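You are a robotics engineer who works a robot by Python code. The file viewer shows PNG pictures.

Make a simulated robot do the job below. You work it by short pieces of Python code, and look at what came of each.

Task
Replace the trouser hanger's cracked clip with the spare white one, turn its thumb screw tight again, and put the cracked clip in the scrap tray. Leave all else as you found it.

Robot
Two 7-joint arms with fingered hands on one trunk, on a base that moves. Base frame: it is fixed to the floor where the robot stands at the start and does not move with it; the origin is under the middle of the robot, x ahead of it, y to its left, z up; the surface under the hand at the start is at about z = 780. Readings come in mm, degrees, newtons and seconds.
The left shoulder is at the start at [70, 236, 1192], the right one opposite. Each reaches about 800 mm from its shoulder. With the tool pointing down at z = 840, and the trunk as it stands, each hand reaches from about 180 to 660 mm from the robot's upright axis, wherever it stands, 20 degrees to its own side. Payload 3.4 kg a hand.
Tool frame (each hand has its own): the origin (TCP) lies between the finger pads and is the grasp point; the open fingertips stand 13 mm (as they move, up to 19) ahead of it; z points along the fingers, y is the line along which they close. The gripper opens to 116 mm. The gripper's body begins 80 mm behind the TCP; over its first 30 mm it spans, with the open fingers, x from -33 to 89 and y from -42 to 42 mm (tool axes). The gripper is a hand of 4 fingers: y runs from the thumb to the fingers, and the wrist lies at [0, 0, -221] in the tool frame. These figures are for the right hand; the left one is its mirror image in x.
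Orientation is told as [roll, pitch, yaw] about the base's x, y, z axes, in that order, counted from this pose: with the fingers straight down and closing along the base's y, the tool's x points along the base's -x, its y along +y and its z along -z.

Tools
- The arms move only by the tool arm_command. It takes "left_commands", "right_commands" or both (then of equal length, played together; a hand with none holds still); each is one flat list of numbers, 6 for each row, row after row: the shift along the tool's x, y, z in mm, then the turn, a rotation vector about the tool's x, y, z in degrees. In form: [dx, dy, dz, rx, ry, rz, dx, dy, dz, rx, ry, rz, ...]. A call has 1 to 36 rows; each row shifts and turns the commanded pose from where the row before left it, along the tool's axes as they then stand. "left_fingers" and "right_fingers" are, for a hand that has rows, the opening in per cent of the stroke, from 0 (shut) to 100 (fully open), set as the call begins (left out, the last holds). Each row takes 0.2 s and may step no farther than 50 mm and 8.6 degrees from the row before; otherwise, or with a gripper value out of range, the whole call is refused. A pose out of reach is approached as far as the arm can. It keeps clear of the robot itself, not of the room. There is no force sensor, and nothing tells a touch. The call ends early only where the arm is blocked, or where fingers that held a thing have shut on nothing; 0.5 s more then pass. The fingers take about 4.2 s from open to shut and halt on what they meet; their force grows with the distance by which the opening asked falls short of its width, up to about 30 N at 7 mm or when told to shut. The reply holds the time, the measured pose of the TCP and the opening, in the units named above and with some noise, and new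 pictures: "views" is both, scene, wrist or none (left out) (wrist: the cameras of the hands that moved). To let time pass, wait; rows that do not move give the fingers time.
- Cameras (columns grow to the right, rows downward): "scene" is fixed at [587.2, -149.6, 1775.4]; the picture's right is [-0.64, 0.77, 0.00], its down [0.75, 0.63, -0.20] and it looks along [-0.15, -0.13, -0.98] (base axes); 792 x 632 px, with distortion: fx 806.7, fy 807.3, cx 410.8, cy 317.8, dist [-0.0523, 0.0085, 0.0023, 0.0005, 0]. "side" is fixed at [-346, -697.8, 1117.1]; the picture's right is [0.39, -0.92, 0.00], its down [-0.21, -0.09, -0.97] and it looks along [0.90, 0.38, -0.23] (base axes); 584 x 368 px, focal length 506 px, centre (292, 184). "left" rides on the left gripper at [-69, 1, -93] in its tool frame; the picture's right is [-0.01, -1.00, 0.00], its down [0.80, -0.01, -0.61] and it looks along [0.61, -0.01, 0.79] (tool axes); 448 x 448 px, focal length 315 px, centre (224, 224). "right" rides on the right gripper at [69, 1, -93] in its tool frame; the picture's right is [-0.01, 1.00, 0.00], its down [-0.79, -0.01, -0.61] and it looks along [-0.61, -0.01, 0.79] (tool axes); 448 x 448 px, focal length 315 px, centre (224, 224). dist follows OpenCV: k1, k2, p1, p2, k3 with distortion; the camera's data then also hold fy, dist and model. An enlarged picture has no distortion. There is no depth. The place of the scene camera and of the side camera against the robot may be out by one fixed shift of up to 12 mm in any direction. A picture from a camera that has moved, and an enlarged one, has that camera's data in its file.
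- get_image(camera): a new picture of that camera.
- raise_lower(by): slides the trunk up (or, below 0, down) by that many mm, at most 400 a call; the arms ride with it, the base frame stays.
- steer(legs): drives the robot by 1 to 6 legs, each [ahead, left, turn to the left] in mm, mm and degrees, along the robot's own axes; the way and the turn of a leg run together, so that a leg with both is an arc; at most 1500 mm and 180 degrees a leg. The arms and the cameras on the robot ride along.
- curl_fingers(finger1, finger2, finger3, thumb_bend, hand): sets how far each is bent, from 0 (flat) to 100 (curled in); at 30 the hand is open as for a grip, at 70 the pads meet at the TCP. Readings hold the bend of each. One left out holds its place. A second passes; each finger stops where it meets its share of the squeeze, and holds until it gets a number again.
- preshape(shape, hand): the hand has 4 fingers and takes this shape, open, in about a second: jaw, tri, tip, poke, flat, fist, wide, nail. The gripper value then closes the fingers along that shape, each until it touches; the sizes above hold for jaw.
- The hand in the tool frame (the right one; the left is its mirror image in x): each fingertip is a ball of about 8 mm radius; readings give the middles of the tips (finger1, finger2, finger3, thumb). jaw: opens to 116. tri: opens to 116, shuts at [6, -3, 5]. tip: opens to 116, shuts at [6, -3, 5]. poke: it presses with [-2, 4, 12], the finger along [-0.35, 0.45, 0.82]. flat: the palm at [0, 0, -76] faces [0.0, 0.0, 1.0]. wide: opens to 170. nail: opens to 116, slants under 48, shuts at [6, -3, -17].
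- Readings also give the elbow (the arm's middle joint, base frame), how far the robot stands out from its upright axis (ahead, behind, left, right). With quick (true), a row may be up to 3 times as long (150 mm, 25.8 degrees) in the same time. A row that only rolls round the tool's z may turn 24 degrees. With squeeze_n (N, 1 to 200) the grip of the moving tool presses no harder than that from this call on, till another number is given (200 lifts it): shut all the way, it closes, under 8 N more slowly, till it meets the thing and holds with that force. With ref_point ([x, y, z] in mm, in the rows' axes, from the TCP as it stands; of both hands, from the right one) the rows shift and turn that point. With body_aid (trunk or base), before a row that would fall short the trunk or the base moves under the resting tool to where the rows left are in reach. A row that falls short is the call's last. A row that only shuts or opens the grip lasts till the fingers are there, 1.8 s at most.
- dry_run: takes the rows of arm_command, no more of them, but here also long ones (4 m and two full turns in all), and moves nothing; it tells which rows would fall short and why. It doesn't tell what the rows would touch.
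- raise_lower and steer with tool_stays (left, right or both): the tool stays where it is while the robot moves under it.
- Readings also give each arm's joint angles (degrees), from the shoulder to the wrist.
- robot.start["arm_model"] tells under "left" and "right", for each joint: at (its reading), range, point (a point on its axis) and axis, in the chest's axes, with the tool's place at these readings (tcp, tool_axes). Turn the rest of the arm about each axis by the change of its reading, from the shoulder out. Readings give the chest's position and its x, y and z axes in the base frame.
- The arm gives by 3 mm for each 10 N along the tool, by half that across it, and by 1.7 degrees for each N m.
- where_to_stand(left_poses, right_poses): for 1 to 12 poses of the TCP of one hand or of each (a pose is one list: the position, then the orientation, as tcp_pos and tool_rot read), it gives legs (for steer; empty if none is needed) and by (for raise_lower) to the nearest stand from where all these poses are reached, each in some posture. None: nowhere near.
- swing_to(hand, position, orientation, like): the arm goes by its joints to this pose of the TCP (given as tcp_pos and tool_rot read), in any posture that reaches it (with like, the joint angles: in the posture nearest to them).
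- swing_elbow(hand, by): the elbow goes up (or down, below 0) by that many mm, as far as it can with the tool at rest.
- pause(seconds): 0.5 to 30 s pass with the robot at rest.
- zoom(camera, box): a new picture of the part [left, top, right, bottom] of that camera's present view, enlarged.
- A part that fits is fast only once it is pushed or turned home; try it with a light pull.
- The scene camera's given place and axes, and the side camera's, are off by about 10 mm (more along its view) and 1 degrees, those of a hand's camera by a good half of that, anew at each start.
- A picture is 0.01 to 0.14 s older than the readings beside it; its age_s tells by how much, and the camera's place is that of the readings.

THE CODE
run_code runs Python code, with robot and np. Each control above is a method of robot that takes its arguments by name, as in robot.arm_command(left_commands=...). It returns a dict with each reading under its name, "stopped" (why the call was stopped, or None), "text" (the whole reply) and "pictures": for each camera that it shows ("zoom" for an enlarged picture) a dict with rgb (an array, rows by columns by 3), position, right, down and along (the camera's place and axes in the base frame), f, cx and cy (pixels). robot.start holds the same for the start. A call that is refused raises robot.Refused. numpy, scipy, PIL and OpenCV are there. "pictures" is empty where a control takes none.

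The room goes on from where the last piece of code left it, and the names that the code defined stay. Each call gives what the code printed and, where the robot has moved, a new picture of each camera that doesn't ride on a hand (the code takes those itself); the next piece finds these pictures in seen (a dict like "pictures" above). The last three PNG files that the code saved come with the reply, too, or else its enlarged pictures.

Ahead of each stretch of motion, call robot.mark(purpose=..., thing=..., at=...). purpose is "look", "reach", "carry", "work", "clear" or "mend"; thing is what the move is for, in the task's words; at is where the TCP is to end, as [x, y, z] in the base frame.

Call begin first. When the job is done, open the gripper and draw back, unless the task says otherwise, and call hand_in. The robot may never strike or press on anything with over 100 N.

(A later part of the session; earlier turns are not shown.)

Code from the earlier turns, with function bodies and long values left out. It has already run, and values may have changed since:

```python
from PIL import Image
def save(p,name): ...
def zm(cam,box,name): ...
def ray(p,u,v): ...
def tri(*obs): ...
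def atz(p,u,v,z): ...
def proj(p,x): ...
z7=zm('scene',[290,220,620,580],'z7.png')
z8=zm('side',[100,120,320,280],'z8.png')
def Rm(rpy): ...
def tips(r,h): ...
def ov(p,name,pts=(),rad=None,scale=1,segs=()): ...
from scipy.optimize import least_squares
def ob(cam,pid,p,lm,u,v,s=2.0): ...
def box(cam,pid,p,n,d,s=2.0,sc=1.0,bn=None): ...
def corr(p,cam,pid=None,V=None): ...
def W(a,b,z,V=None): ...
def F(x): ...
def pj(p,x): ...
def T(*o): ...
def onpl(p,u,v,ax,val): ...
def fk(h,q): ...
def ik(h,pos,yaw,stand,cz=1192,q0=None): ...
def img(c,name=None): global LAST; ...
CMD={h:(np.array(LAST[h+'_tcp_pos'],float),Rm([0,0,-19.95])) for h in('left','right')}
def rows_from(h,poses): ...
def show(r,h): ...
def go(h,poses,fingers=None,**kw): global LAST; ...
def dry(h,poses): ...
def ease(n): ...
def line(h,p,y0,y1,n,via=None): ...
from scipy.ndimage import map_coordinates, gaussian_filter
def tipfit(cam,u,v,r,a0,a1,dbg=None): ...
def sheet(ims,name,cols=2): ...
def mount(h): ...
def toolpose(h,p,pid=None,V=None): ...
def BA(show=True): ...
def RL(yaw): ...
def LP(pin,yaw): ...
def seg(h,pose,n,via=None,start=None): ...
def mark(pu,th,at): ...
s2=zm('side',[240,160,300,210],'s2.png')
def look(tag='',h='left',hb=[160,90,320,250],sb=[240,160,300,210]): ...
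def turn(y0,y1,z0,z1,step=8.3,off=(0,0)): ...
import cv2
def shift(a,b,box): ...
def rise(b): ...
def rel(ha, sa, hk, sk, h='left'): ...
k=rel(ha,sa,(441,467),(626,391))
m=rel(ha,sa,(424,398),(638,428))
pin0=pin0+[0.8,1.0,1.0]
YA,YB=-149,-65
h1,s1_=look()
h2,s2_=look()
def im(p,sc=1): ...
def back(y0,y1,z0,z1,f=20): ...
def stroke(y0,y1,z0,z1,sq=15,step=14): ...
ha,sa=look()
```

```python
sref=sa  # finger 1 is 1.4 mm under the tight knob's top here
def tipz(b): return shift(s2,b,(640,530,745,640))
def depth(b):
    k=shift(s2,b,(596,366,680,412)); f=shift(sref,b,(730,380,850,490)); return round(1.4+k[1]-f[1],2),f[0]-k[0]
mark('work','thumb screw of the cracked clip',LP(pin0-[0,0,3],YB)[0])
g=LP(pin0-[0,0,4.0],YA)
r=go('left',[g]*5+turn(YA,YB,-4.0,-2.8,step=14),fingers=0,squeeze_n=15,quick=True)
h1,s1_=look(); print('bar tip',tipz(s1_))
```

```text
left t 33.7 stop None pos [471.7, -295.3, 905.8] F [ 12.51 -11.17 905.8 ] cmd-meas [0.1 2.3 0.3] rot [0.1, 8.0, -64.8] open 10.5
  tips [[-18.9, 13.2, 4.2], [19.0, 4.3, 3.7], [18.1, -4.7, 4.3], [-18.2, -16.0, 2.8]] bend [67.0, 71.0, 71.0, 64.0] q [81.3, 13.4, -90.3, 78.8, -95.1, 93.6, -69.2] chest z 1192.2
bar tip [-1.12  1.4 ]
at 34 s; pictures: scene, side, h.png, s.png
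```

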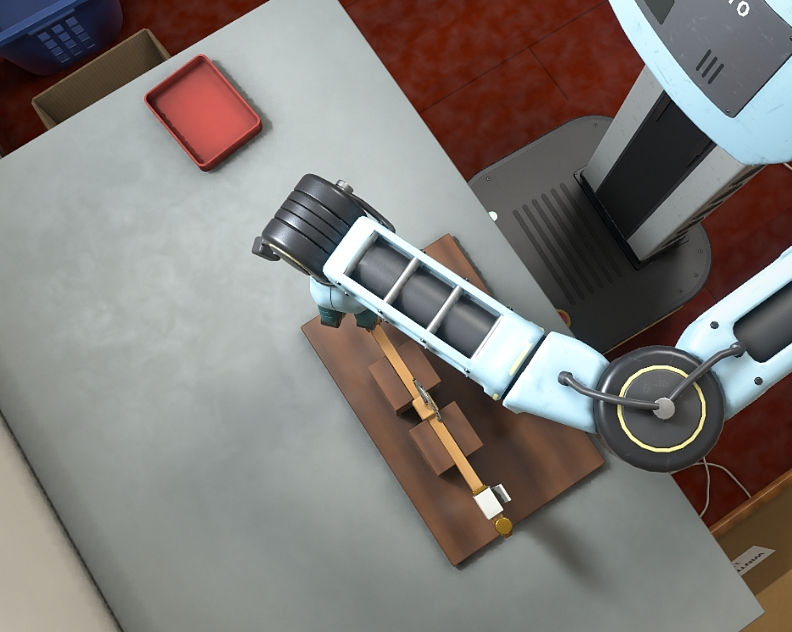

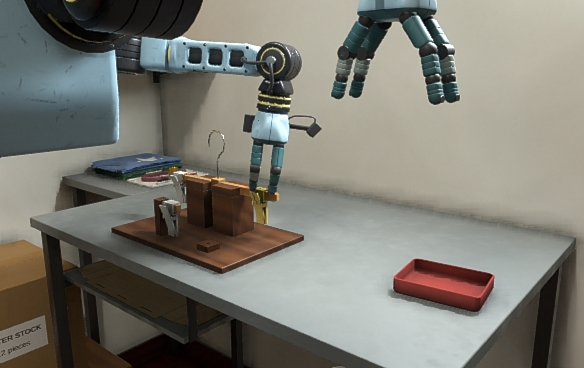

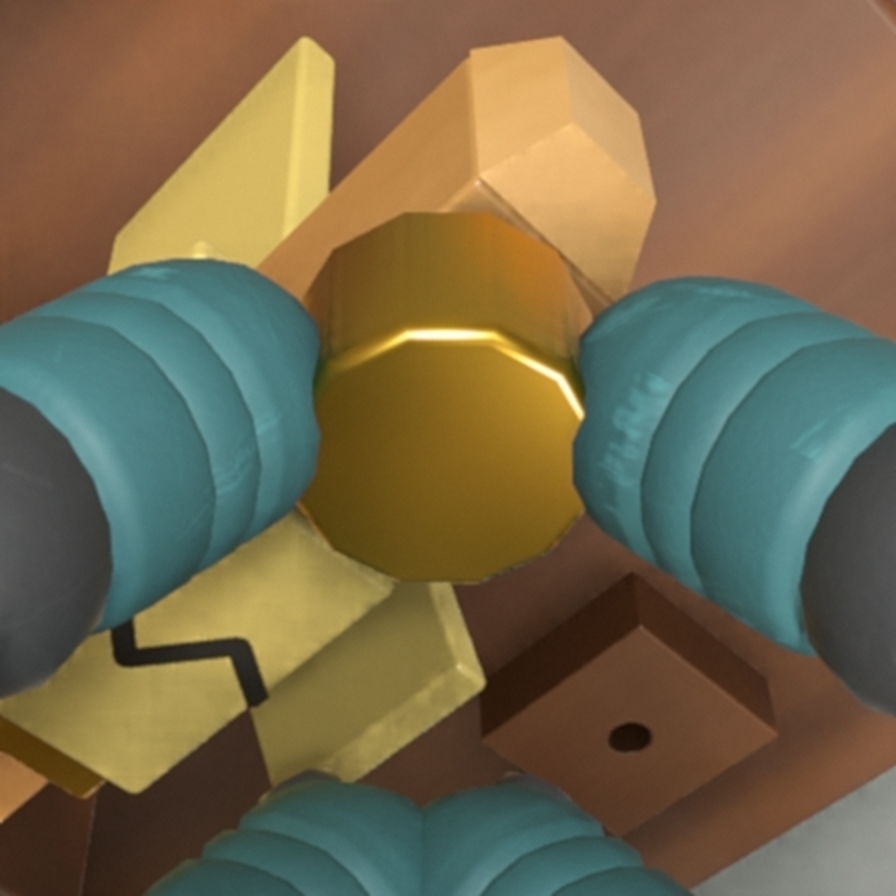

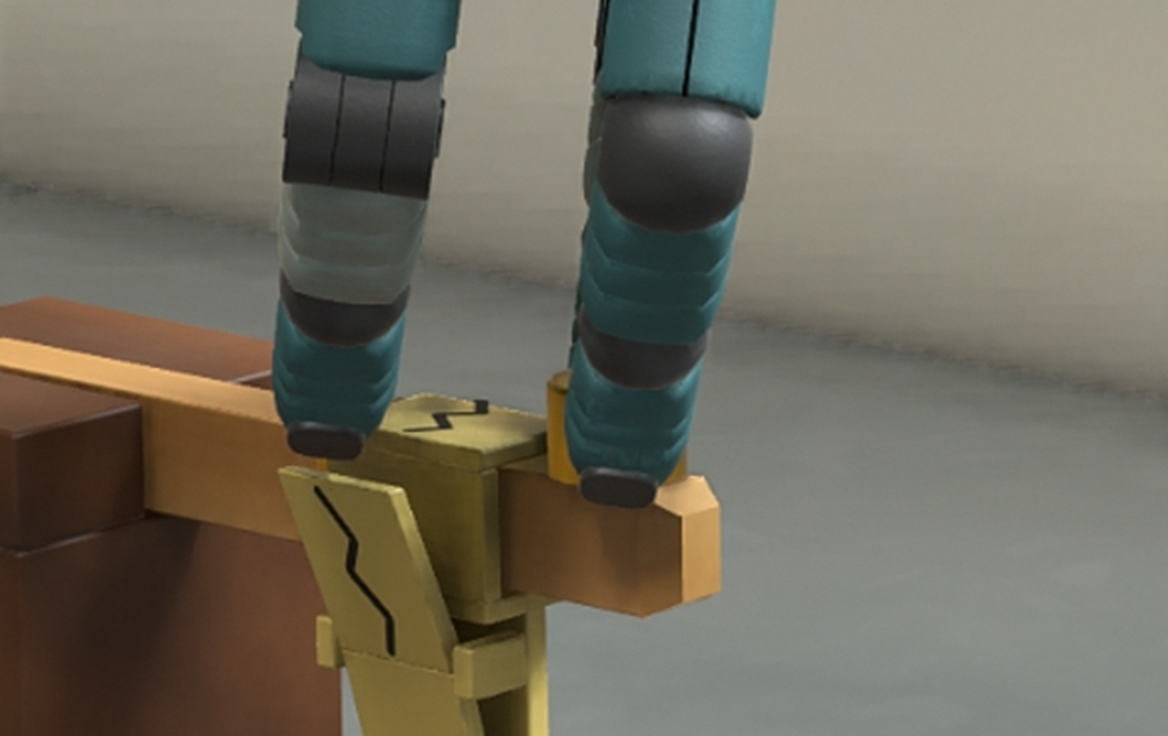

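```python
NS=3
def unscrew(n,z=-3.9):
    global NS
    HS=[];SS=[]
    for i in range(n):
        mark('work','thumb screw of the cracked clip',LP(pin0+[0,0,z],YA)[0])
        r=back(YB,YA,z+1.3,z)
        a,b=look(); HS.append(im(a));SS.append(im(b)); rise(b); d=depth(b); print('depth',d)
        if r['stopped'] or not 1.9<d[0]<5 or abs(d[1])>3: break
        mark('work','thumb screw of the cracked clip',LP(pin0+[0,0,z+1.3],YB)[0])
        r=stroke(YA,YB,z,z+1.3); NS+=1
        a,b=look(); HS.append(im(a));SS.append(im(b)); t=tipz(b); print('stroke',NS,'bar tip',t)
        if r['stopped'] or t[1]<.55: break
    sheet(HS,'h.png'); sheet(SS,'s.png')
unscrew(3)
```

```text
left t 36.2 stop None pos [494.9, -301.2, 904.4] F [ 13.65  12.74 904.4 ] cmd-meas [0.2 1.1 0.6] rot [-0.1, 8.2, -149.0] open 21.8
  tips [[-19.2, 19.1, 3.4], [18.2, 19.3, 4.7], [19.0, -18.8, 4.4], [-18.4, -19.0, 5.1]] bend [62.0, 62.0, 62.0, 62.0] q [85.2, 14.8, -95.9, 83.8, -101.0, 86.6, -148.8] chest z 1191.6
knob [-1.13  0.34] bar tip [-1.07 -0.06] rise 0.4
depth (np.float64(3.43), np.float64(0.7))
left t 39.4 stop None pos [470.8, -295.4, 905.4] F [ 12.15 -12.   905.4 ] cmd-meas [1.  2.4 0.9] rot [-0.1, 8.3, -64.9] open 7.5
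  tips [[-19.1, 15.1, 3.8], [18.7, 3.8, 4.0], [18.9, -6.8, 4.7], [-18.8, -12.4, 3.2]] bend [65.0, 72.0, 71.0, 66.0] q [80.4, 13.3, -89.0, 78.5, -96.0, 94.5, -69.5] chest z 1190.9
stroke 4 bar tip [-0.72  1.53]
left t 41.8 stop None pos [493.5, -301.8, 905.3] F [ 12.67  11.58 905.3 ] cmd-meas [ 1.6  1.7 -0.3] rot [-0.2, 8.0, -149.0] open 23.5
  tips [[-18.9, 18.8, 4.4], [18.5, 20.7, 4.3], [19.6, -19.1, 4.0], [-19.3, -20.2, 5.4]] bend [62.0, 62.0, 62.0, 62.0] q [84.7, 14.9, -94.9, 83.7, -101.5, 87.4, -149.2] chest z 1190.9
knob [-0.75  0.66] bar tip [-0.78  0.11] rise 0.55
depth (np.float64(2.67), np.float64(0.6))
left t 45.7 stop None pos [471.8, -294.8, 906.0] F [ 13.01 -11.22 906.  ] cmd-meas [0.  1.8 0.3] rot [0.0, 8.3, -65.0] open 10.6
  tips [[-18.4, 13.9, 3.4], [19.1, 5.3, 3.6], [19.5, -6.0, 3.6], [-18.5, -13.8, 2.6]] bend [66.0, 72.0, 71.0, 64.0] q [80.9, 13.4, -89.6, 78.8, -95.6, 94.2, -69.4] chest z 1190.9
stroke 5 bar tip [-1.22  0.76]
left t 48.5 stop None pos [493.6, -301.8, 903.1] F [ 12.7   11.68 903.1 ] cmd-meas [1.5 1.7 1.9] rot [-0.1, 8.2, -149.1] open 23.0
  tips [[-18.6, 19.7, 4.7], [18.9, 19.9, 4.6], [19.0, -19.3, 4.8], [-18.4, -20.2, 5.0]] bend [62.0, 62.0, 62.0, 62.0] q [84.9, 14.8, -95.4, 83.7, -101.3, 87.0, -149.1] chest z 1190.9
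knob [-1.14  0.71] bar tip [-1.25 -0.02] rise 0.73
depth (np.float64(4.05), np.float64(0.8899999999999999))
left t 51.7 stop None pos [470.7, -295.5, 904.8] F [ 12.02 -12.07 904.8 ] cmd-meas [1.1 2.5 1.5] rot [0.0, 8.3, -65.3] open 8.5
  tips [[-18.7, 14.1, 3.7], [18.6, 4.9, 3.1], [18.5, -4.9, 3.3], [-19.0, -12.6, 4.0]] bend [66.0, 71.0, 72.0, 66.0] q [81.2, 13.5, -90.0, 78.8, -95.2, 93.9, -69.7] chest z 1190.9
stroke 6 bar tip [-1.11  2.03]
at 52 s; pictures: scene, side, h.png, s.png
```

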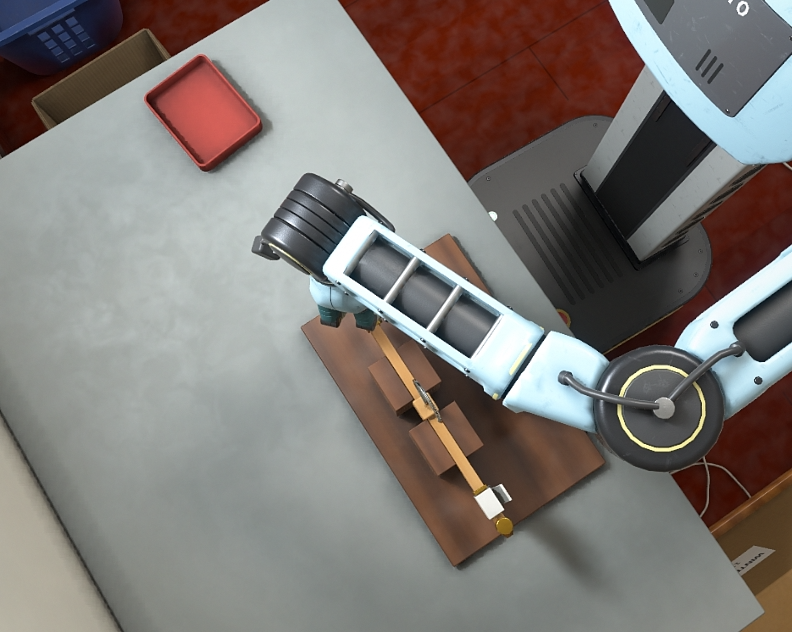

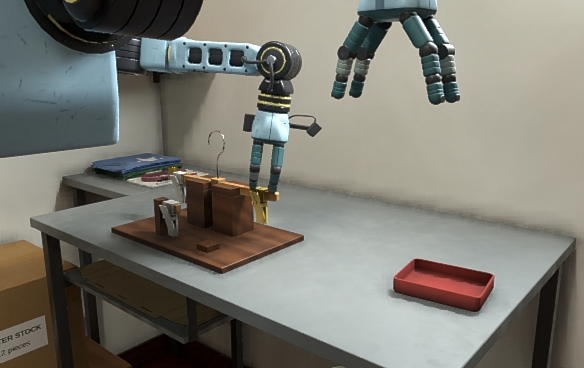

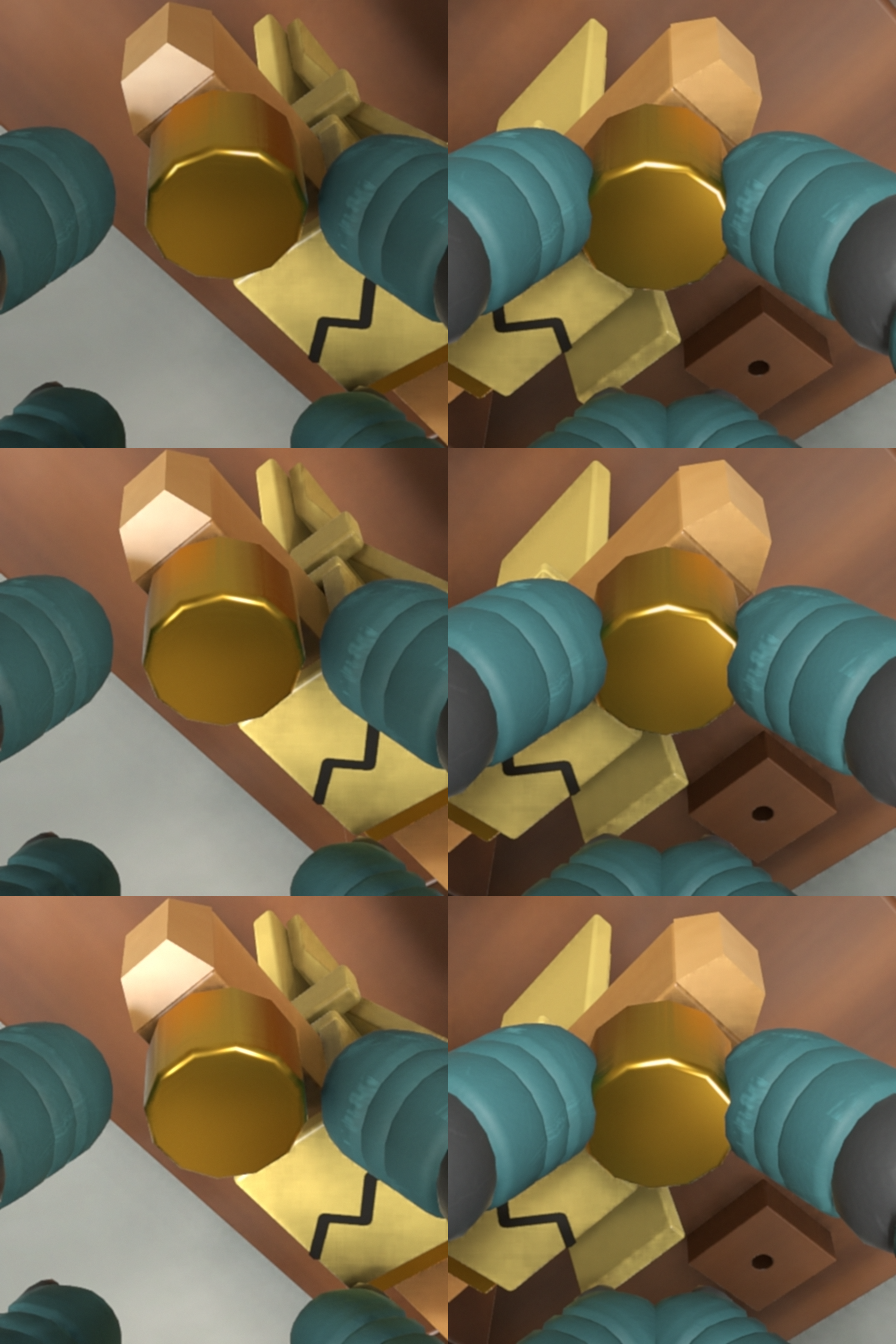

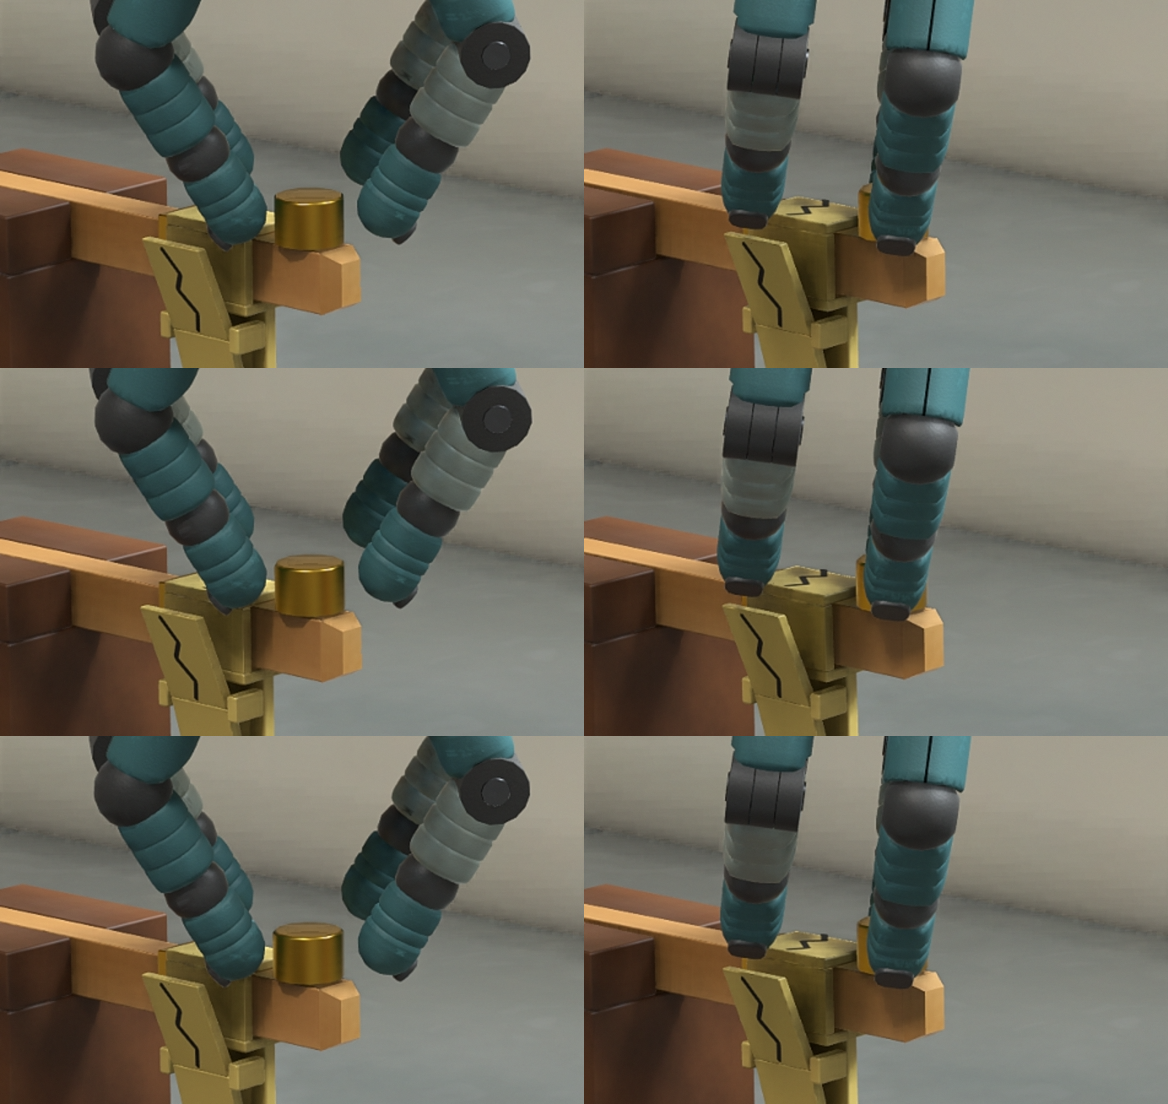

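```python
def show(r,h):
    print(h,'t',r['time'],'stop',r['stopped'],'F',F(r[h+'_tcp_pos']),'cmd-meas',(CMD[h][0]-r[h+'_tcp_pos']).round(1),'rot',r[h+'_tool_rot'],'open',r[h+'_opening'],'tips y',[t[1] for t in r[h+'_fingertips']])
unscrew(3,z=-3.5)
```

```text
left t 54.1 stop None F [ 15.09  11.99 904.9 ] cmd-meas [ 0.5 -0.5  0.5] rot [-0.1, 8.1, -149.1] open 24.4 tips y [19.4, 20.3, -19.2, -20.6]
knob [-1.12  0.93] bar tip [-1.07  0.05] rise 0.88
depth (np.float64(2.91), np.float64(0.14000000000000012))
left t 57.4 stop None F [ 12.4  -11.87 905.4 ] cmd-meas [0.8 2.2 1.3] rot [0.0, 8.2, -65.2] open 8.6 tips y [15.0, 6.3, -4.7, -12.3]
stroke 7 bar tip [-1.37  1.03]
left t 59.7 stop None F [ 15.45  10.42 904.3 ] cmd-meas [ 1.9 -1.3  1.1] rot [-0.4, 8.1, -149.2] open 22.5 tips y [19.7, 19.5, -19.7, -18.8]
knob [-1.34  1.02] bar tip [-1.27 -0.01] rise 1.03
depth (np.float64(4.32), np.float64(0.32000000000000006))
left t 63.1 stop None F [ 14.27 -10.87 903.8 ] cmd-meas [-0.7  0.7  2.9] rot [-0.1, 8.2, -65.2] open 7.5 tips y [15.8, 4.2, -6.1, -12.1]
stroke 8 bar tip [-1.42  2.01]
left t 65.5 stop None F [ 13.44  12.39 903.  ] cmd-meas [0.6 1.2 2.4] rot [-0.4, 8.1, -149.2] open 23.5 tips y [19.8, 20.4, -19.6, -19.0]
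knob [-1.8   1.86] bar tip [-1.2   0.75] rise 1.11
depth (np.float64(5.05), np.float64(1.17))
at 66 s; pictures: scene, side, h.png, s.png
```

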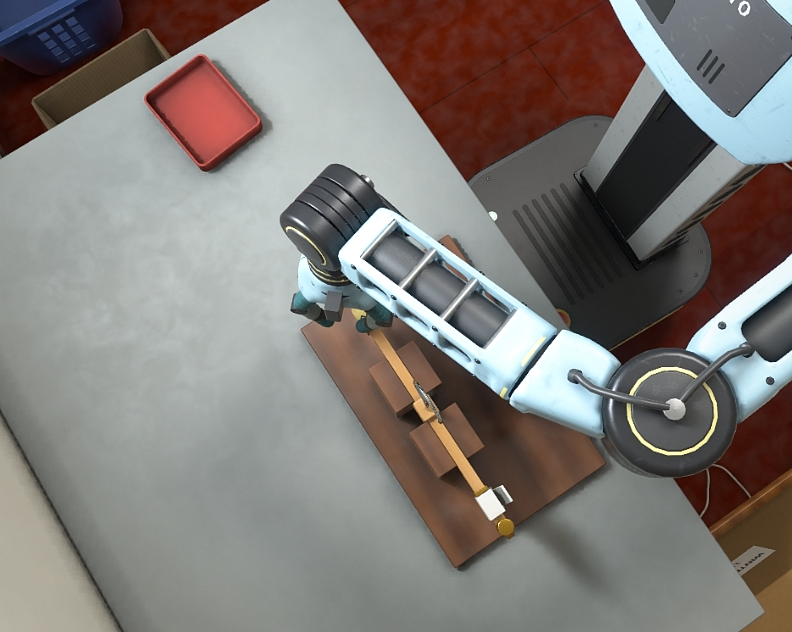

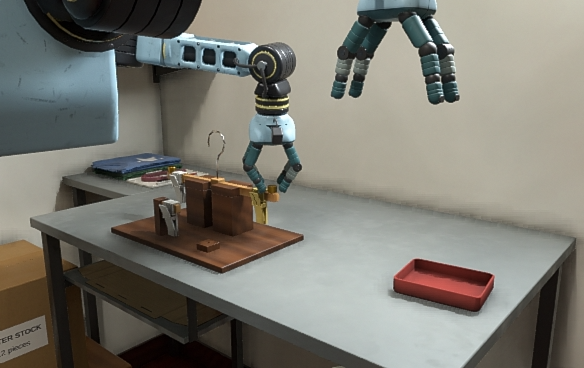

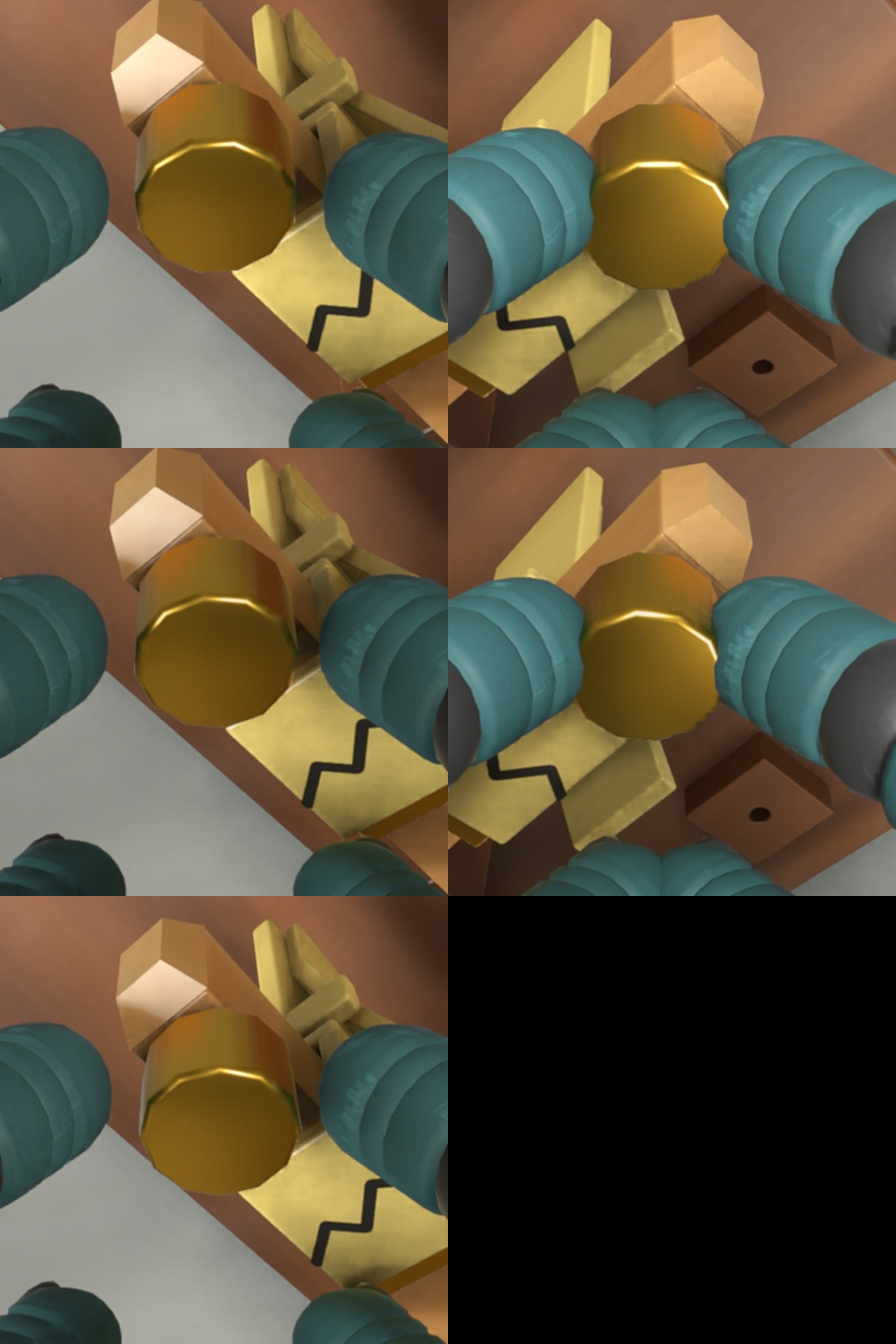

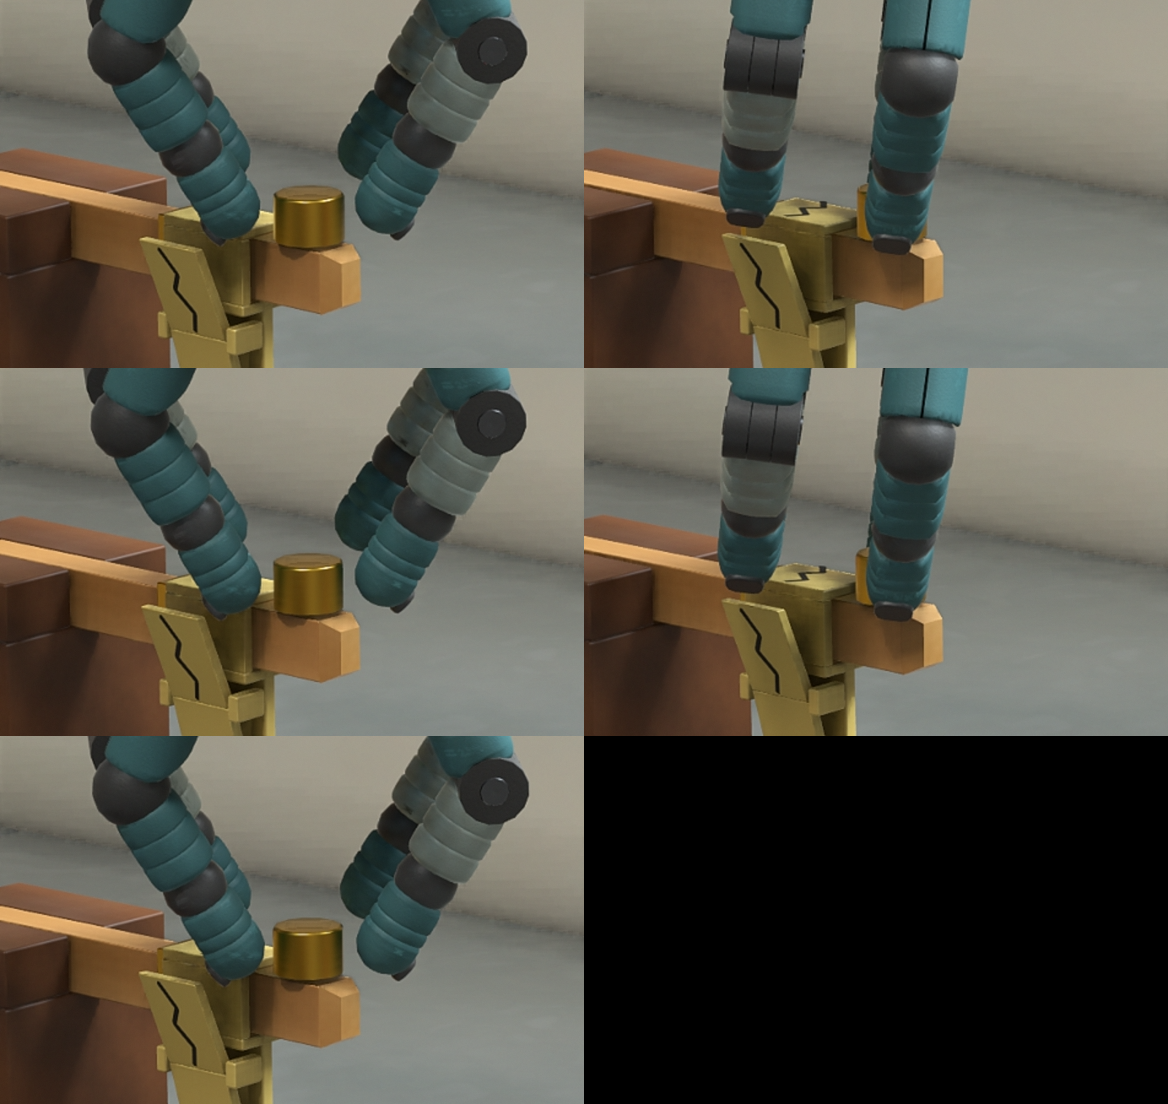

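```python
z7b=zm('scene',[290,220,620,580],'z7b.png'); z8b=zm('side',[100,120,320,280],'z8b.png')
for bx in[(365,570,425,600),(330,400,400,460),(105,165,150,215)]:
    print(shift(z7,z7b,[2*v for v in bx])*3.87)
for bx in[(290,310,350,340),(250,265,325,310),(480,250,520,290),(55,235,100,275)]:
    print(shift(z8,z8b,[2*v for v in bx])*3.87)
```

```text
[ 2.2833 -2.9799]
[ 1.8189 -3.2508]
[-3.096  -6.3081]
[-0.4644  0.9675]
[-1.0449  0.7353]
[-1.4706  0.9675]
[-1.1997  0.1548]
at 66 s; pictures: z7b.png, z8b.png
```

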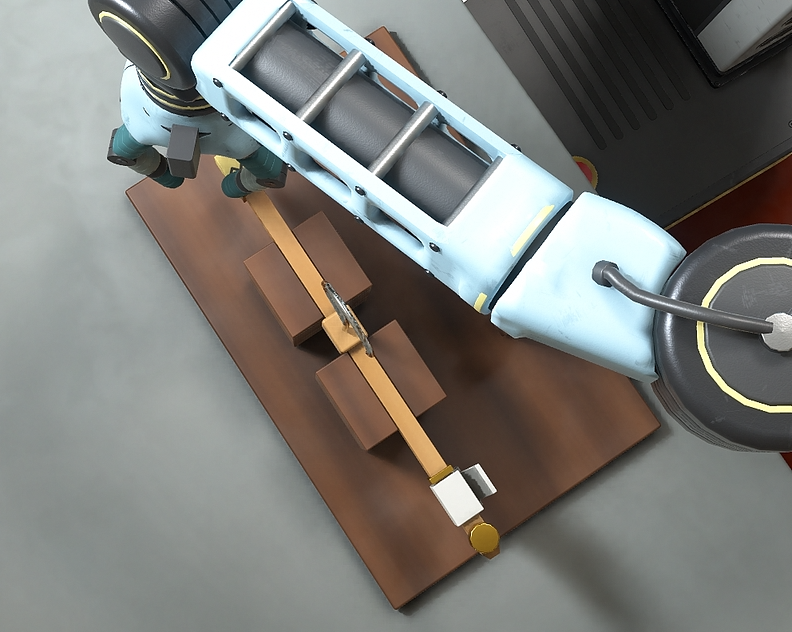

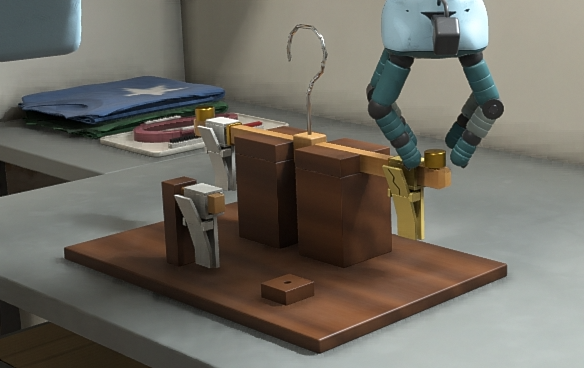

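```python
mark('work','thumb screw of the cracked clip',LP(pin0-[0,0,.8],YB)[0])
g=LP(pin0-[0,0,2.1],YA)
r=go('left',[g]*7+turn(YA,YB,-2.1,-.8,step=14),fingers=0,squeeze_n=15,quick=True); NS+=1
h1,s1_=look(); print('stroke',NS,'bar tip',tipz(s1_))
```

```text
left t 68.8 stop None F [ 12.91 -12.23 907.  ] cmd-meas [1.  1.6 1.1] rot [-0.2, 8.4, -65.0] open 8.2 tips y [14.9, 6.0, -4.0, -14.1]
stroke 9 bar tip [-2.51  2.28]
at 69 s; pictures: scene, side, h.png, s.png
```

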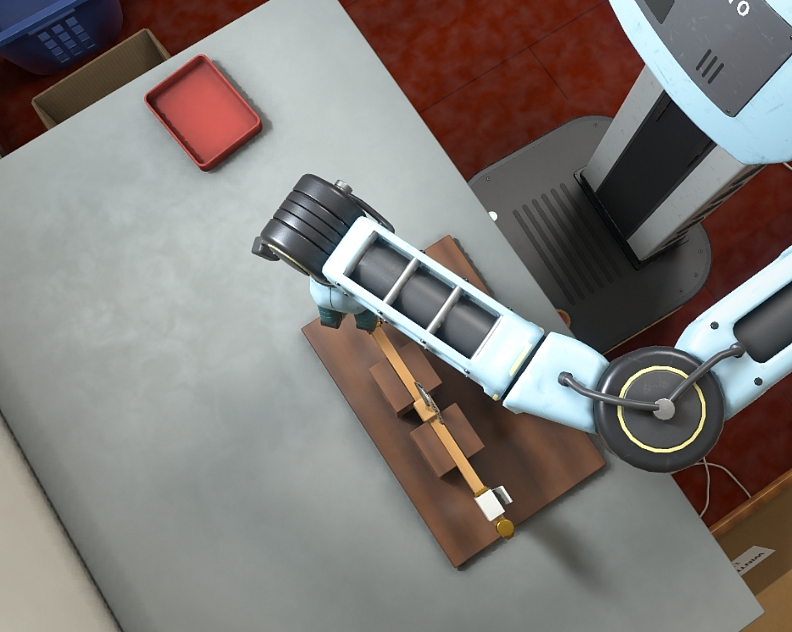

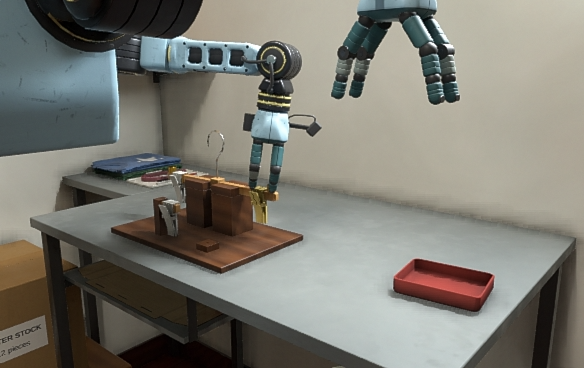

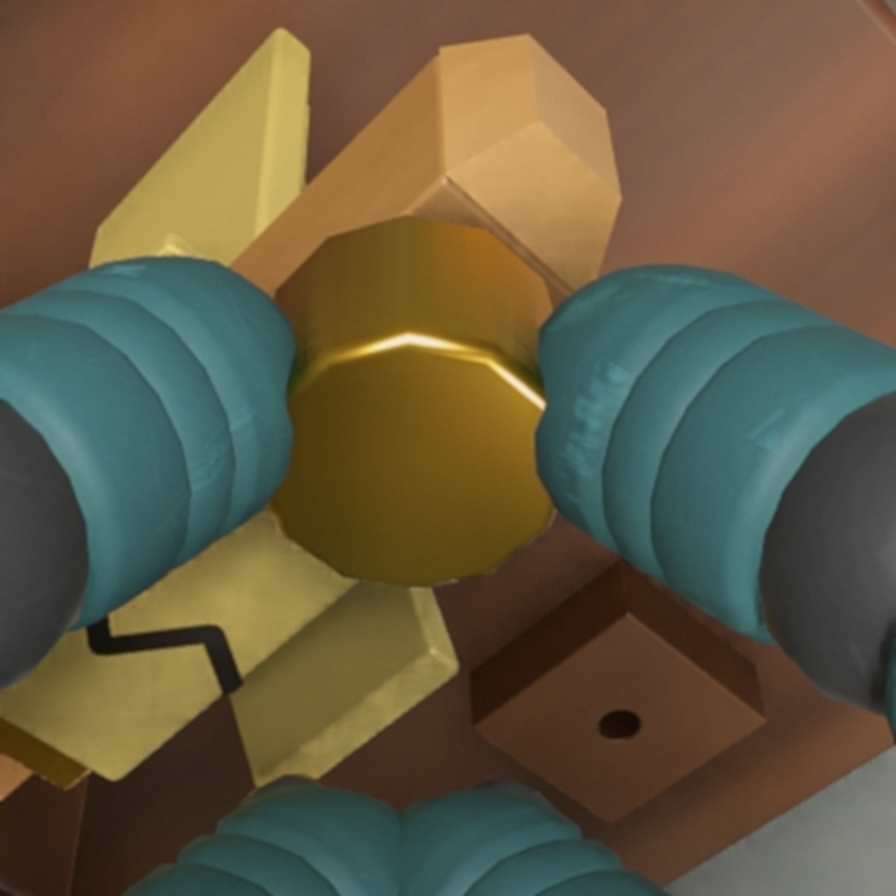

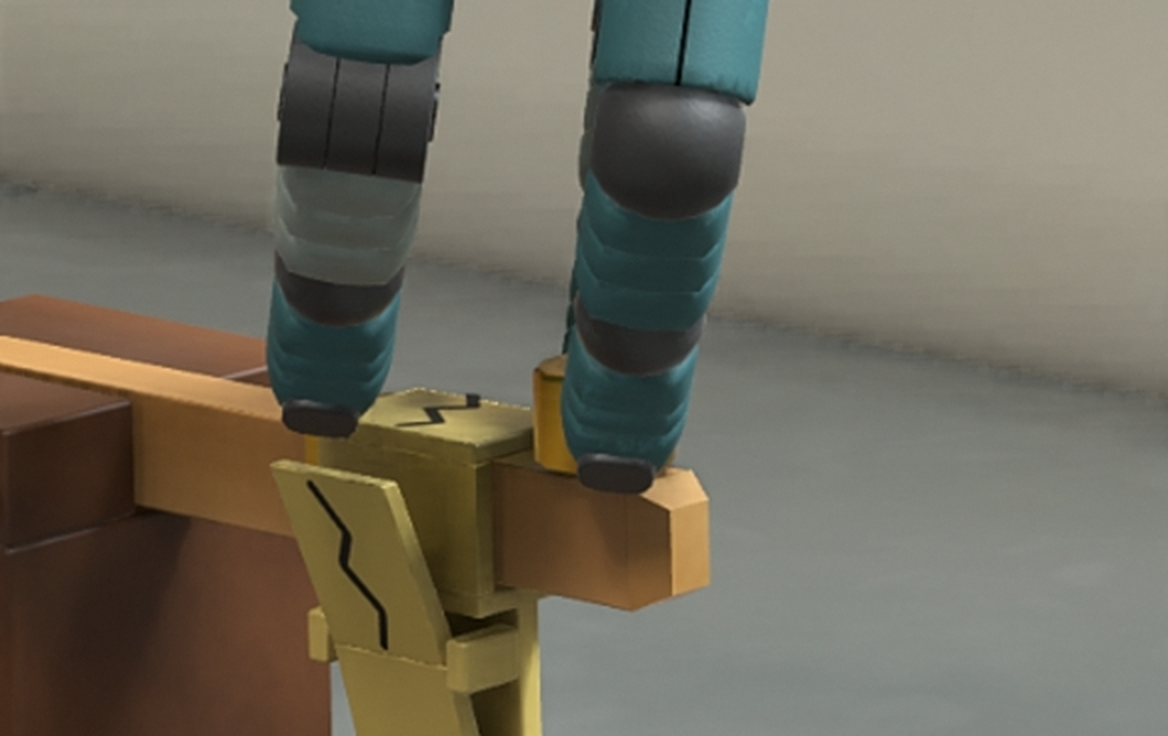

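```python
AX=W(1,0,0)-W(0,0,0); BX=W(0,1,0)-W(0,0,0)
pin0=pin0+2.2*AX; YB=-66
unscrew(2,z=-1.8)
```

```text
left t 71.2 stop None F [ 16.96  10.58 906.  ] cmd-meas [ 2.  -0.6  1.1] rot [-0.1, 8.0, -149.3] open 25.1 tips y [20.4, 19.3, -20.3, -18.7]
knob [-2.54  1.76] bar tip [-2.52  0.39] rise 1.37
depth (np.float64(2.2), np.float64(-1.21))
left t 74.6 stop None F [ 16.67 -11.92 907.8 ] cmd-meas [0.5 0.3 0.6] rot [-0.2, 8.1, -66.1] open 9.1 tips y [15.3, 4.4, -4.7, -13.3]
stroke 10 bar tip [-2.4   1.47]
left t 77.1 stop None F [ 16.59  11.42 904.6 ] cmd-meas [ 1.3 -0.   2.5] rot [-0.1, 8.2, -149.4] open 24.9 tips y [20.1, 19.1, -20.3, -18.5]
knob [-2.69  2.22] bar tip [-2.39  0.76] rise 1.46
depth (np.float64(3.52), np.float64(0.43999999999999995))
left t 80.9 stop None F [ 16.57 -11.89 907.9 ] cmd-meas [0.5 0.4 0.5] rot [0.0, 8.1, -66.1] open 10.2 tips y [13.5, 3.1, -6.4, -14.0]
stroke 11 bar tip [-3.76  3.94]
at 81 s; pictures: scene, side, h.png, s.png
```

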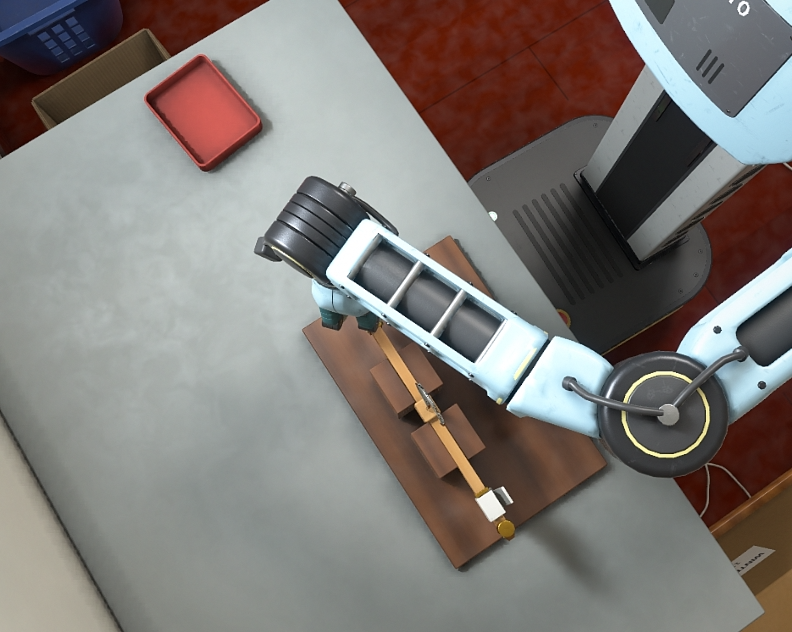

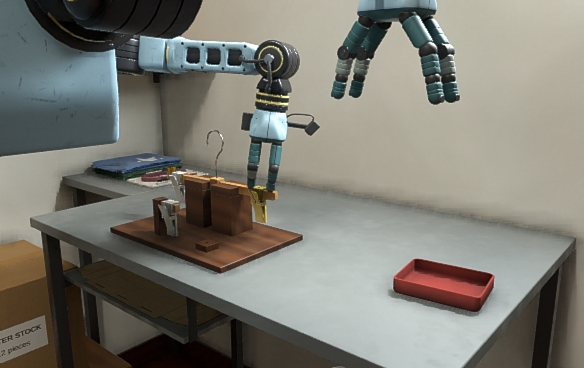

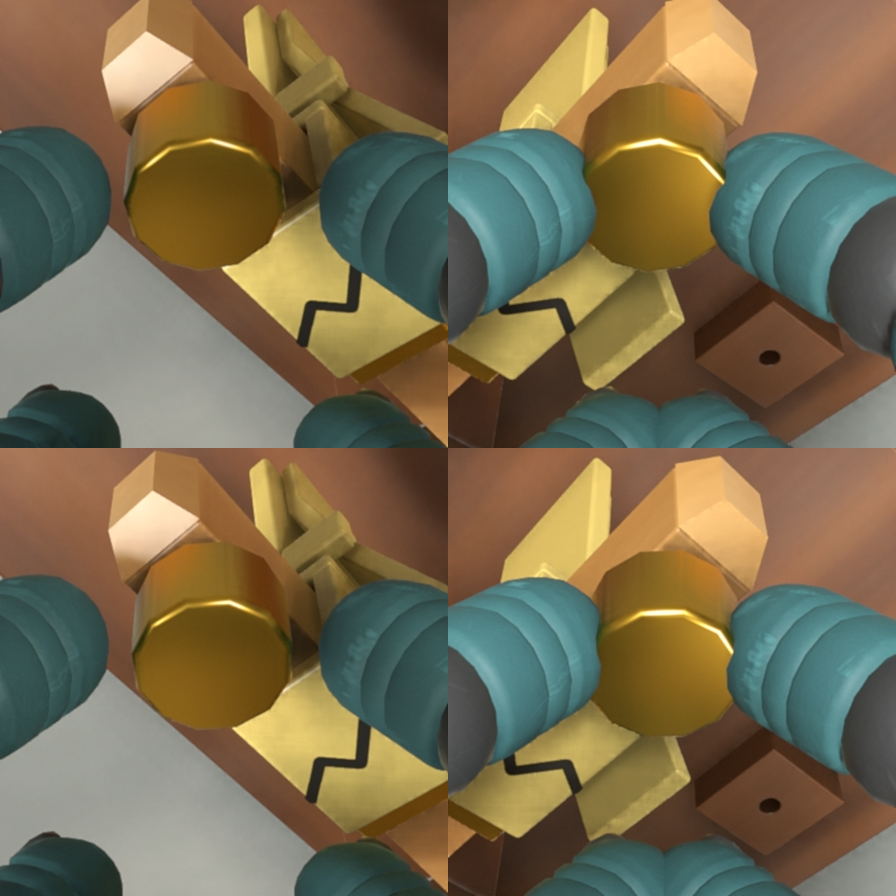

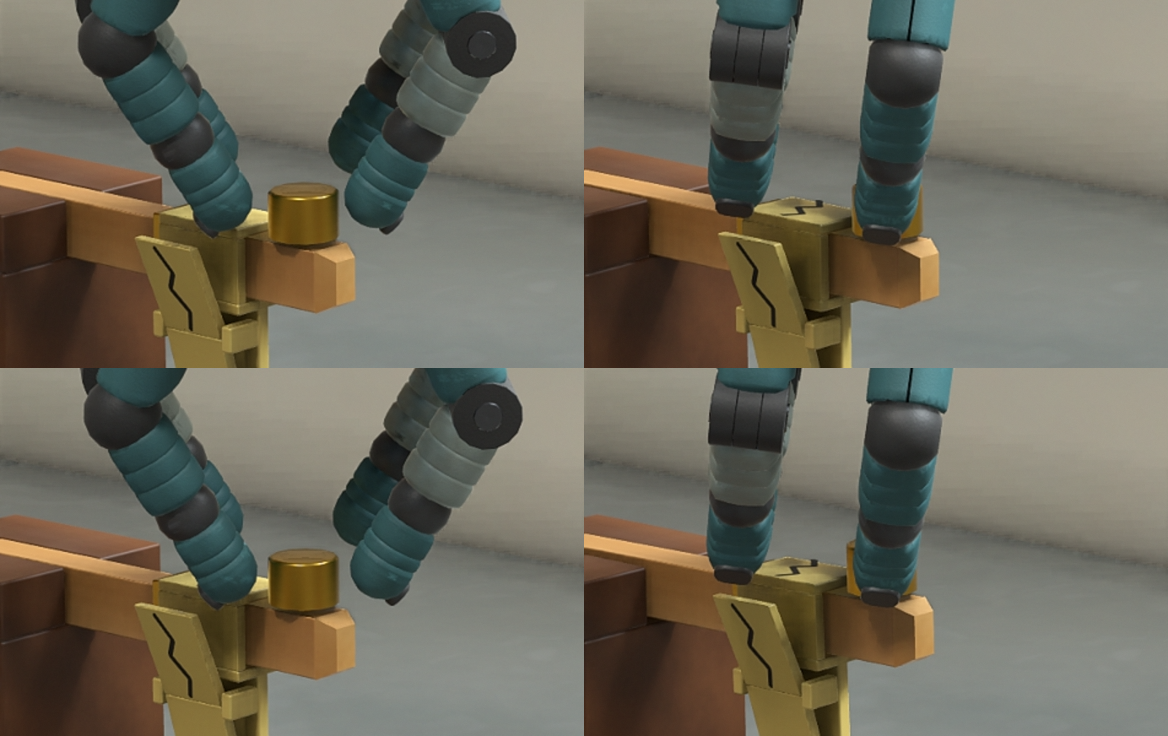

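```python
mark('work','thumb screw of the cracked clip',LP(pin0+[0,0,-1.6],YA)[0])
r=back(YB,YA,-.5,-1.6)
ha,sa=look(); rise(sa); print(depth(sa))
```

```text
left t 83.8 stop None F [ 18.4   12.55 905.7 ] cmd-meas [-0.3 -1.4  1.6] rot [-0.4, 8.1, -149.6] open 22.7 tips y [19.6, 20.4, -18.8, -18.9]
knob [-3.61  2.21] bar tip [-3.58  0.53] rise 1.68
(np.float64(2.39), np.float64(-0.48999999999999977))
at 84 s; pictures: scene, side, h.png, s.png
```

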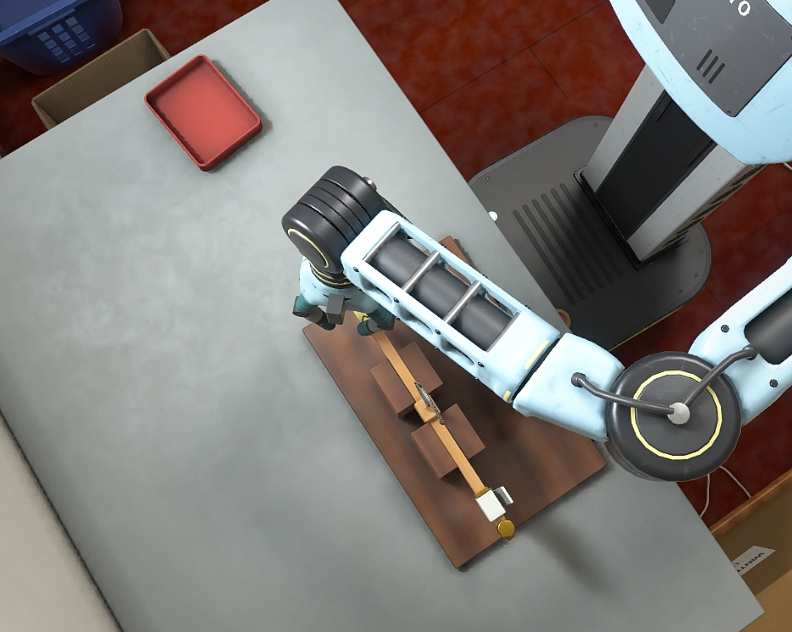

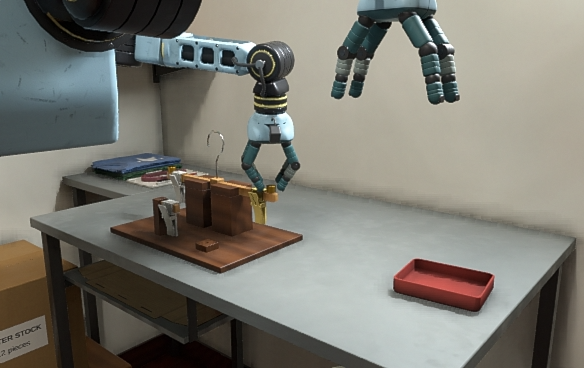

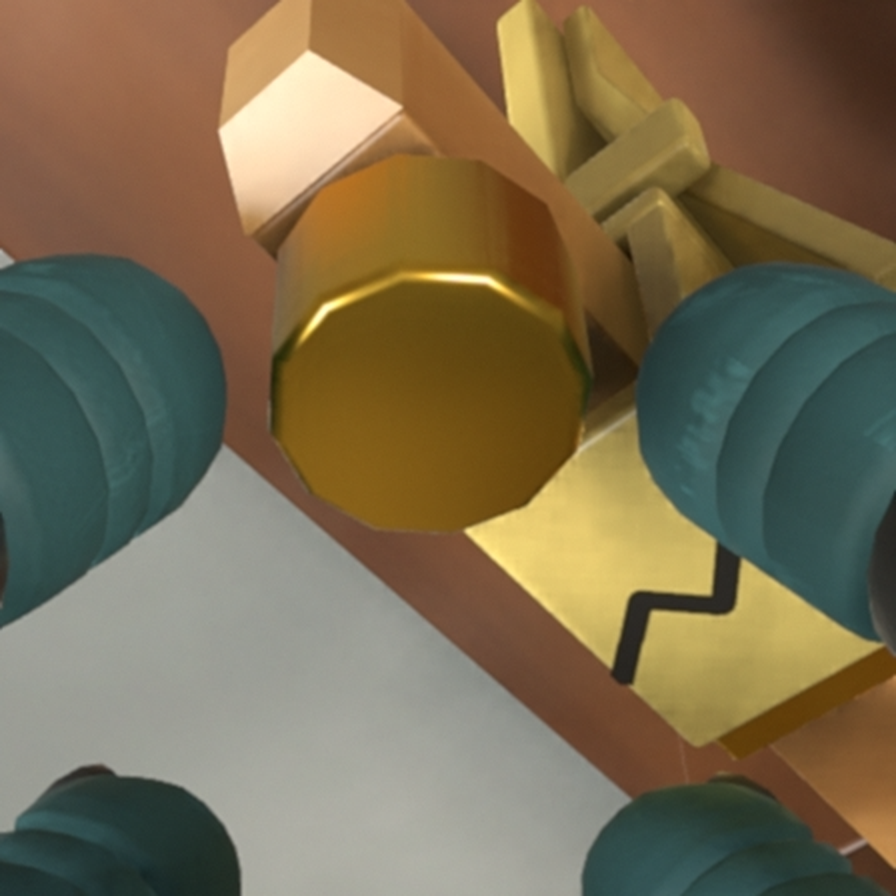

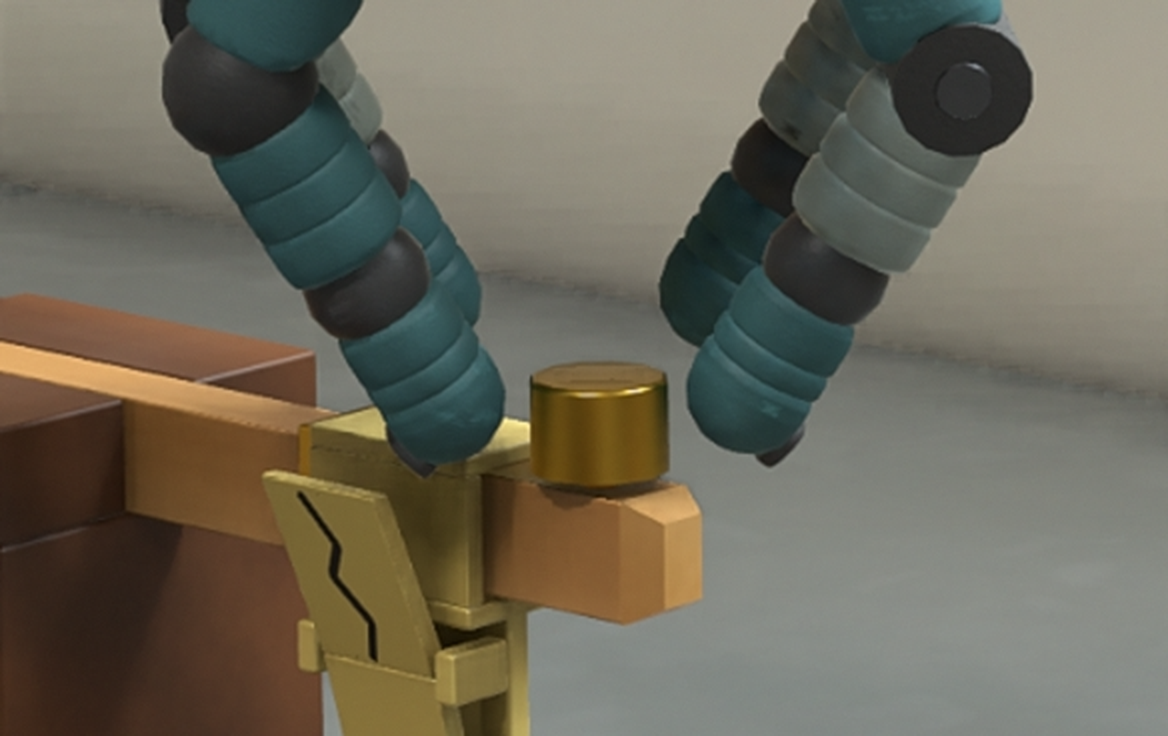

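```python
mark('work','thumb screw of the cracked clip',LP(pin0+[0,0,-.8],YB)[0])
pin0=pin0-0.5*AX
g=LP(pin0-[0,0,2.0],YA)
r=go('left',[g]*7+turn(YA,YB,-2.0,-1.0,step=14),fingers=0,squeeze_n=15,quick=True); NS+=1
h1,s1_=look(); t=tipz(s1_); print('stroke',NS,'bar tip',t)
```

```text
left t 88.2 stop None F [ 15.62 -11.6  906.9 ] cmd-meas [0.4 1.  1. ] rot [-0.2, 8.5, -66.0] open 10.6 tips y [15.1, 4.7, -5.5, -14.2]
stroke 12 bar tip [-3.71  0.97]
at 88 s; pictures: scene, side, h.png, s.png
```

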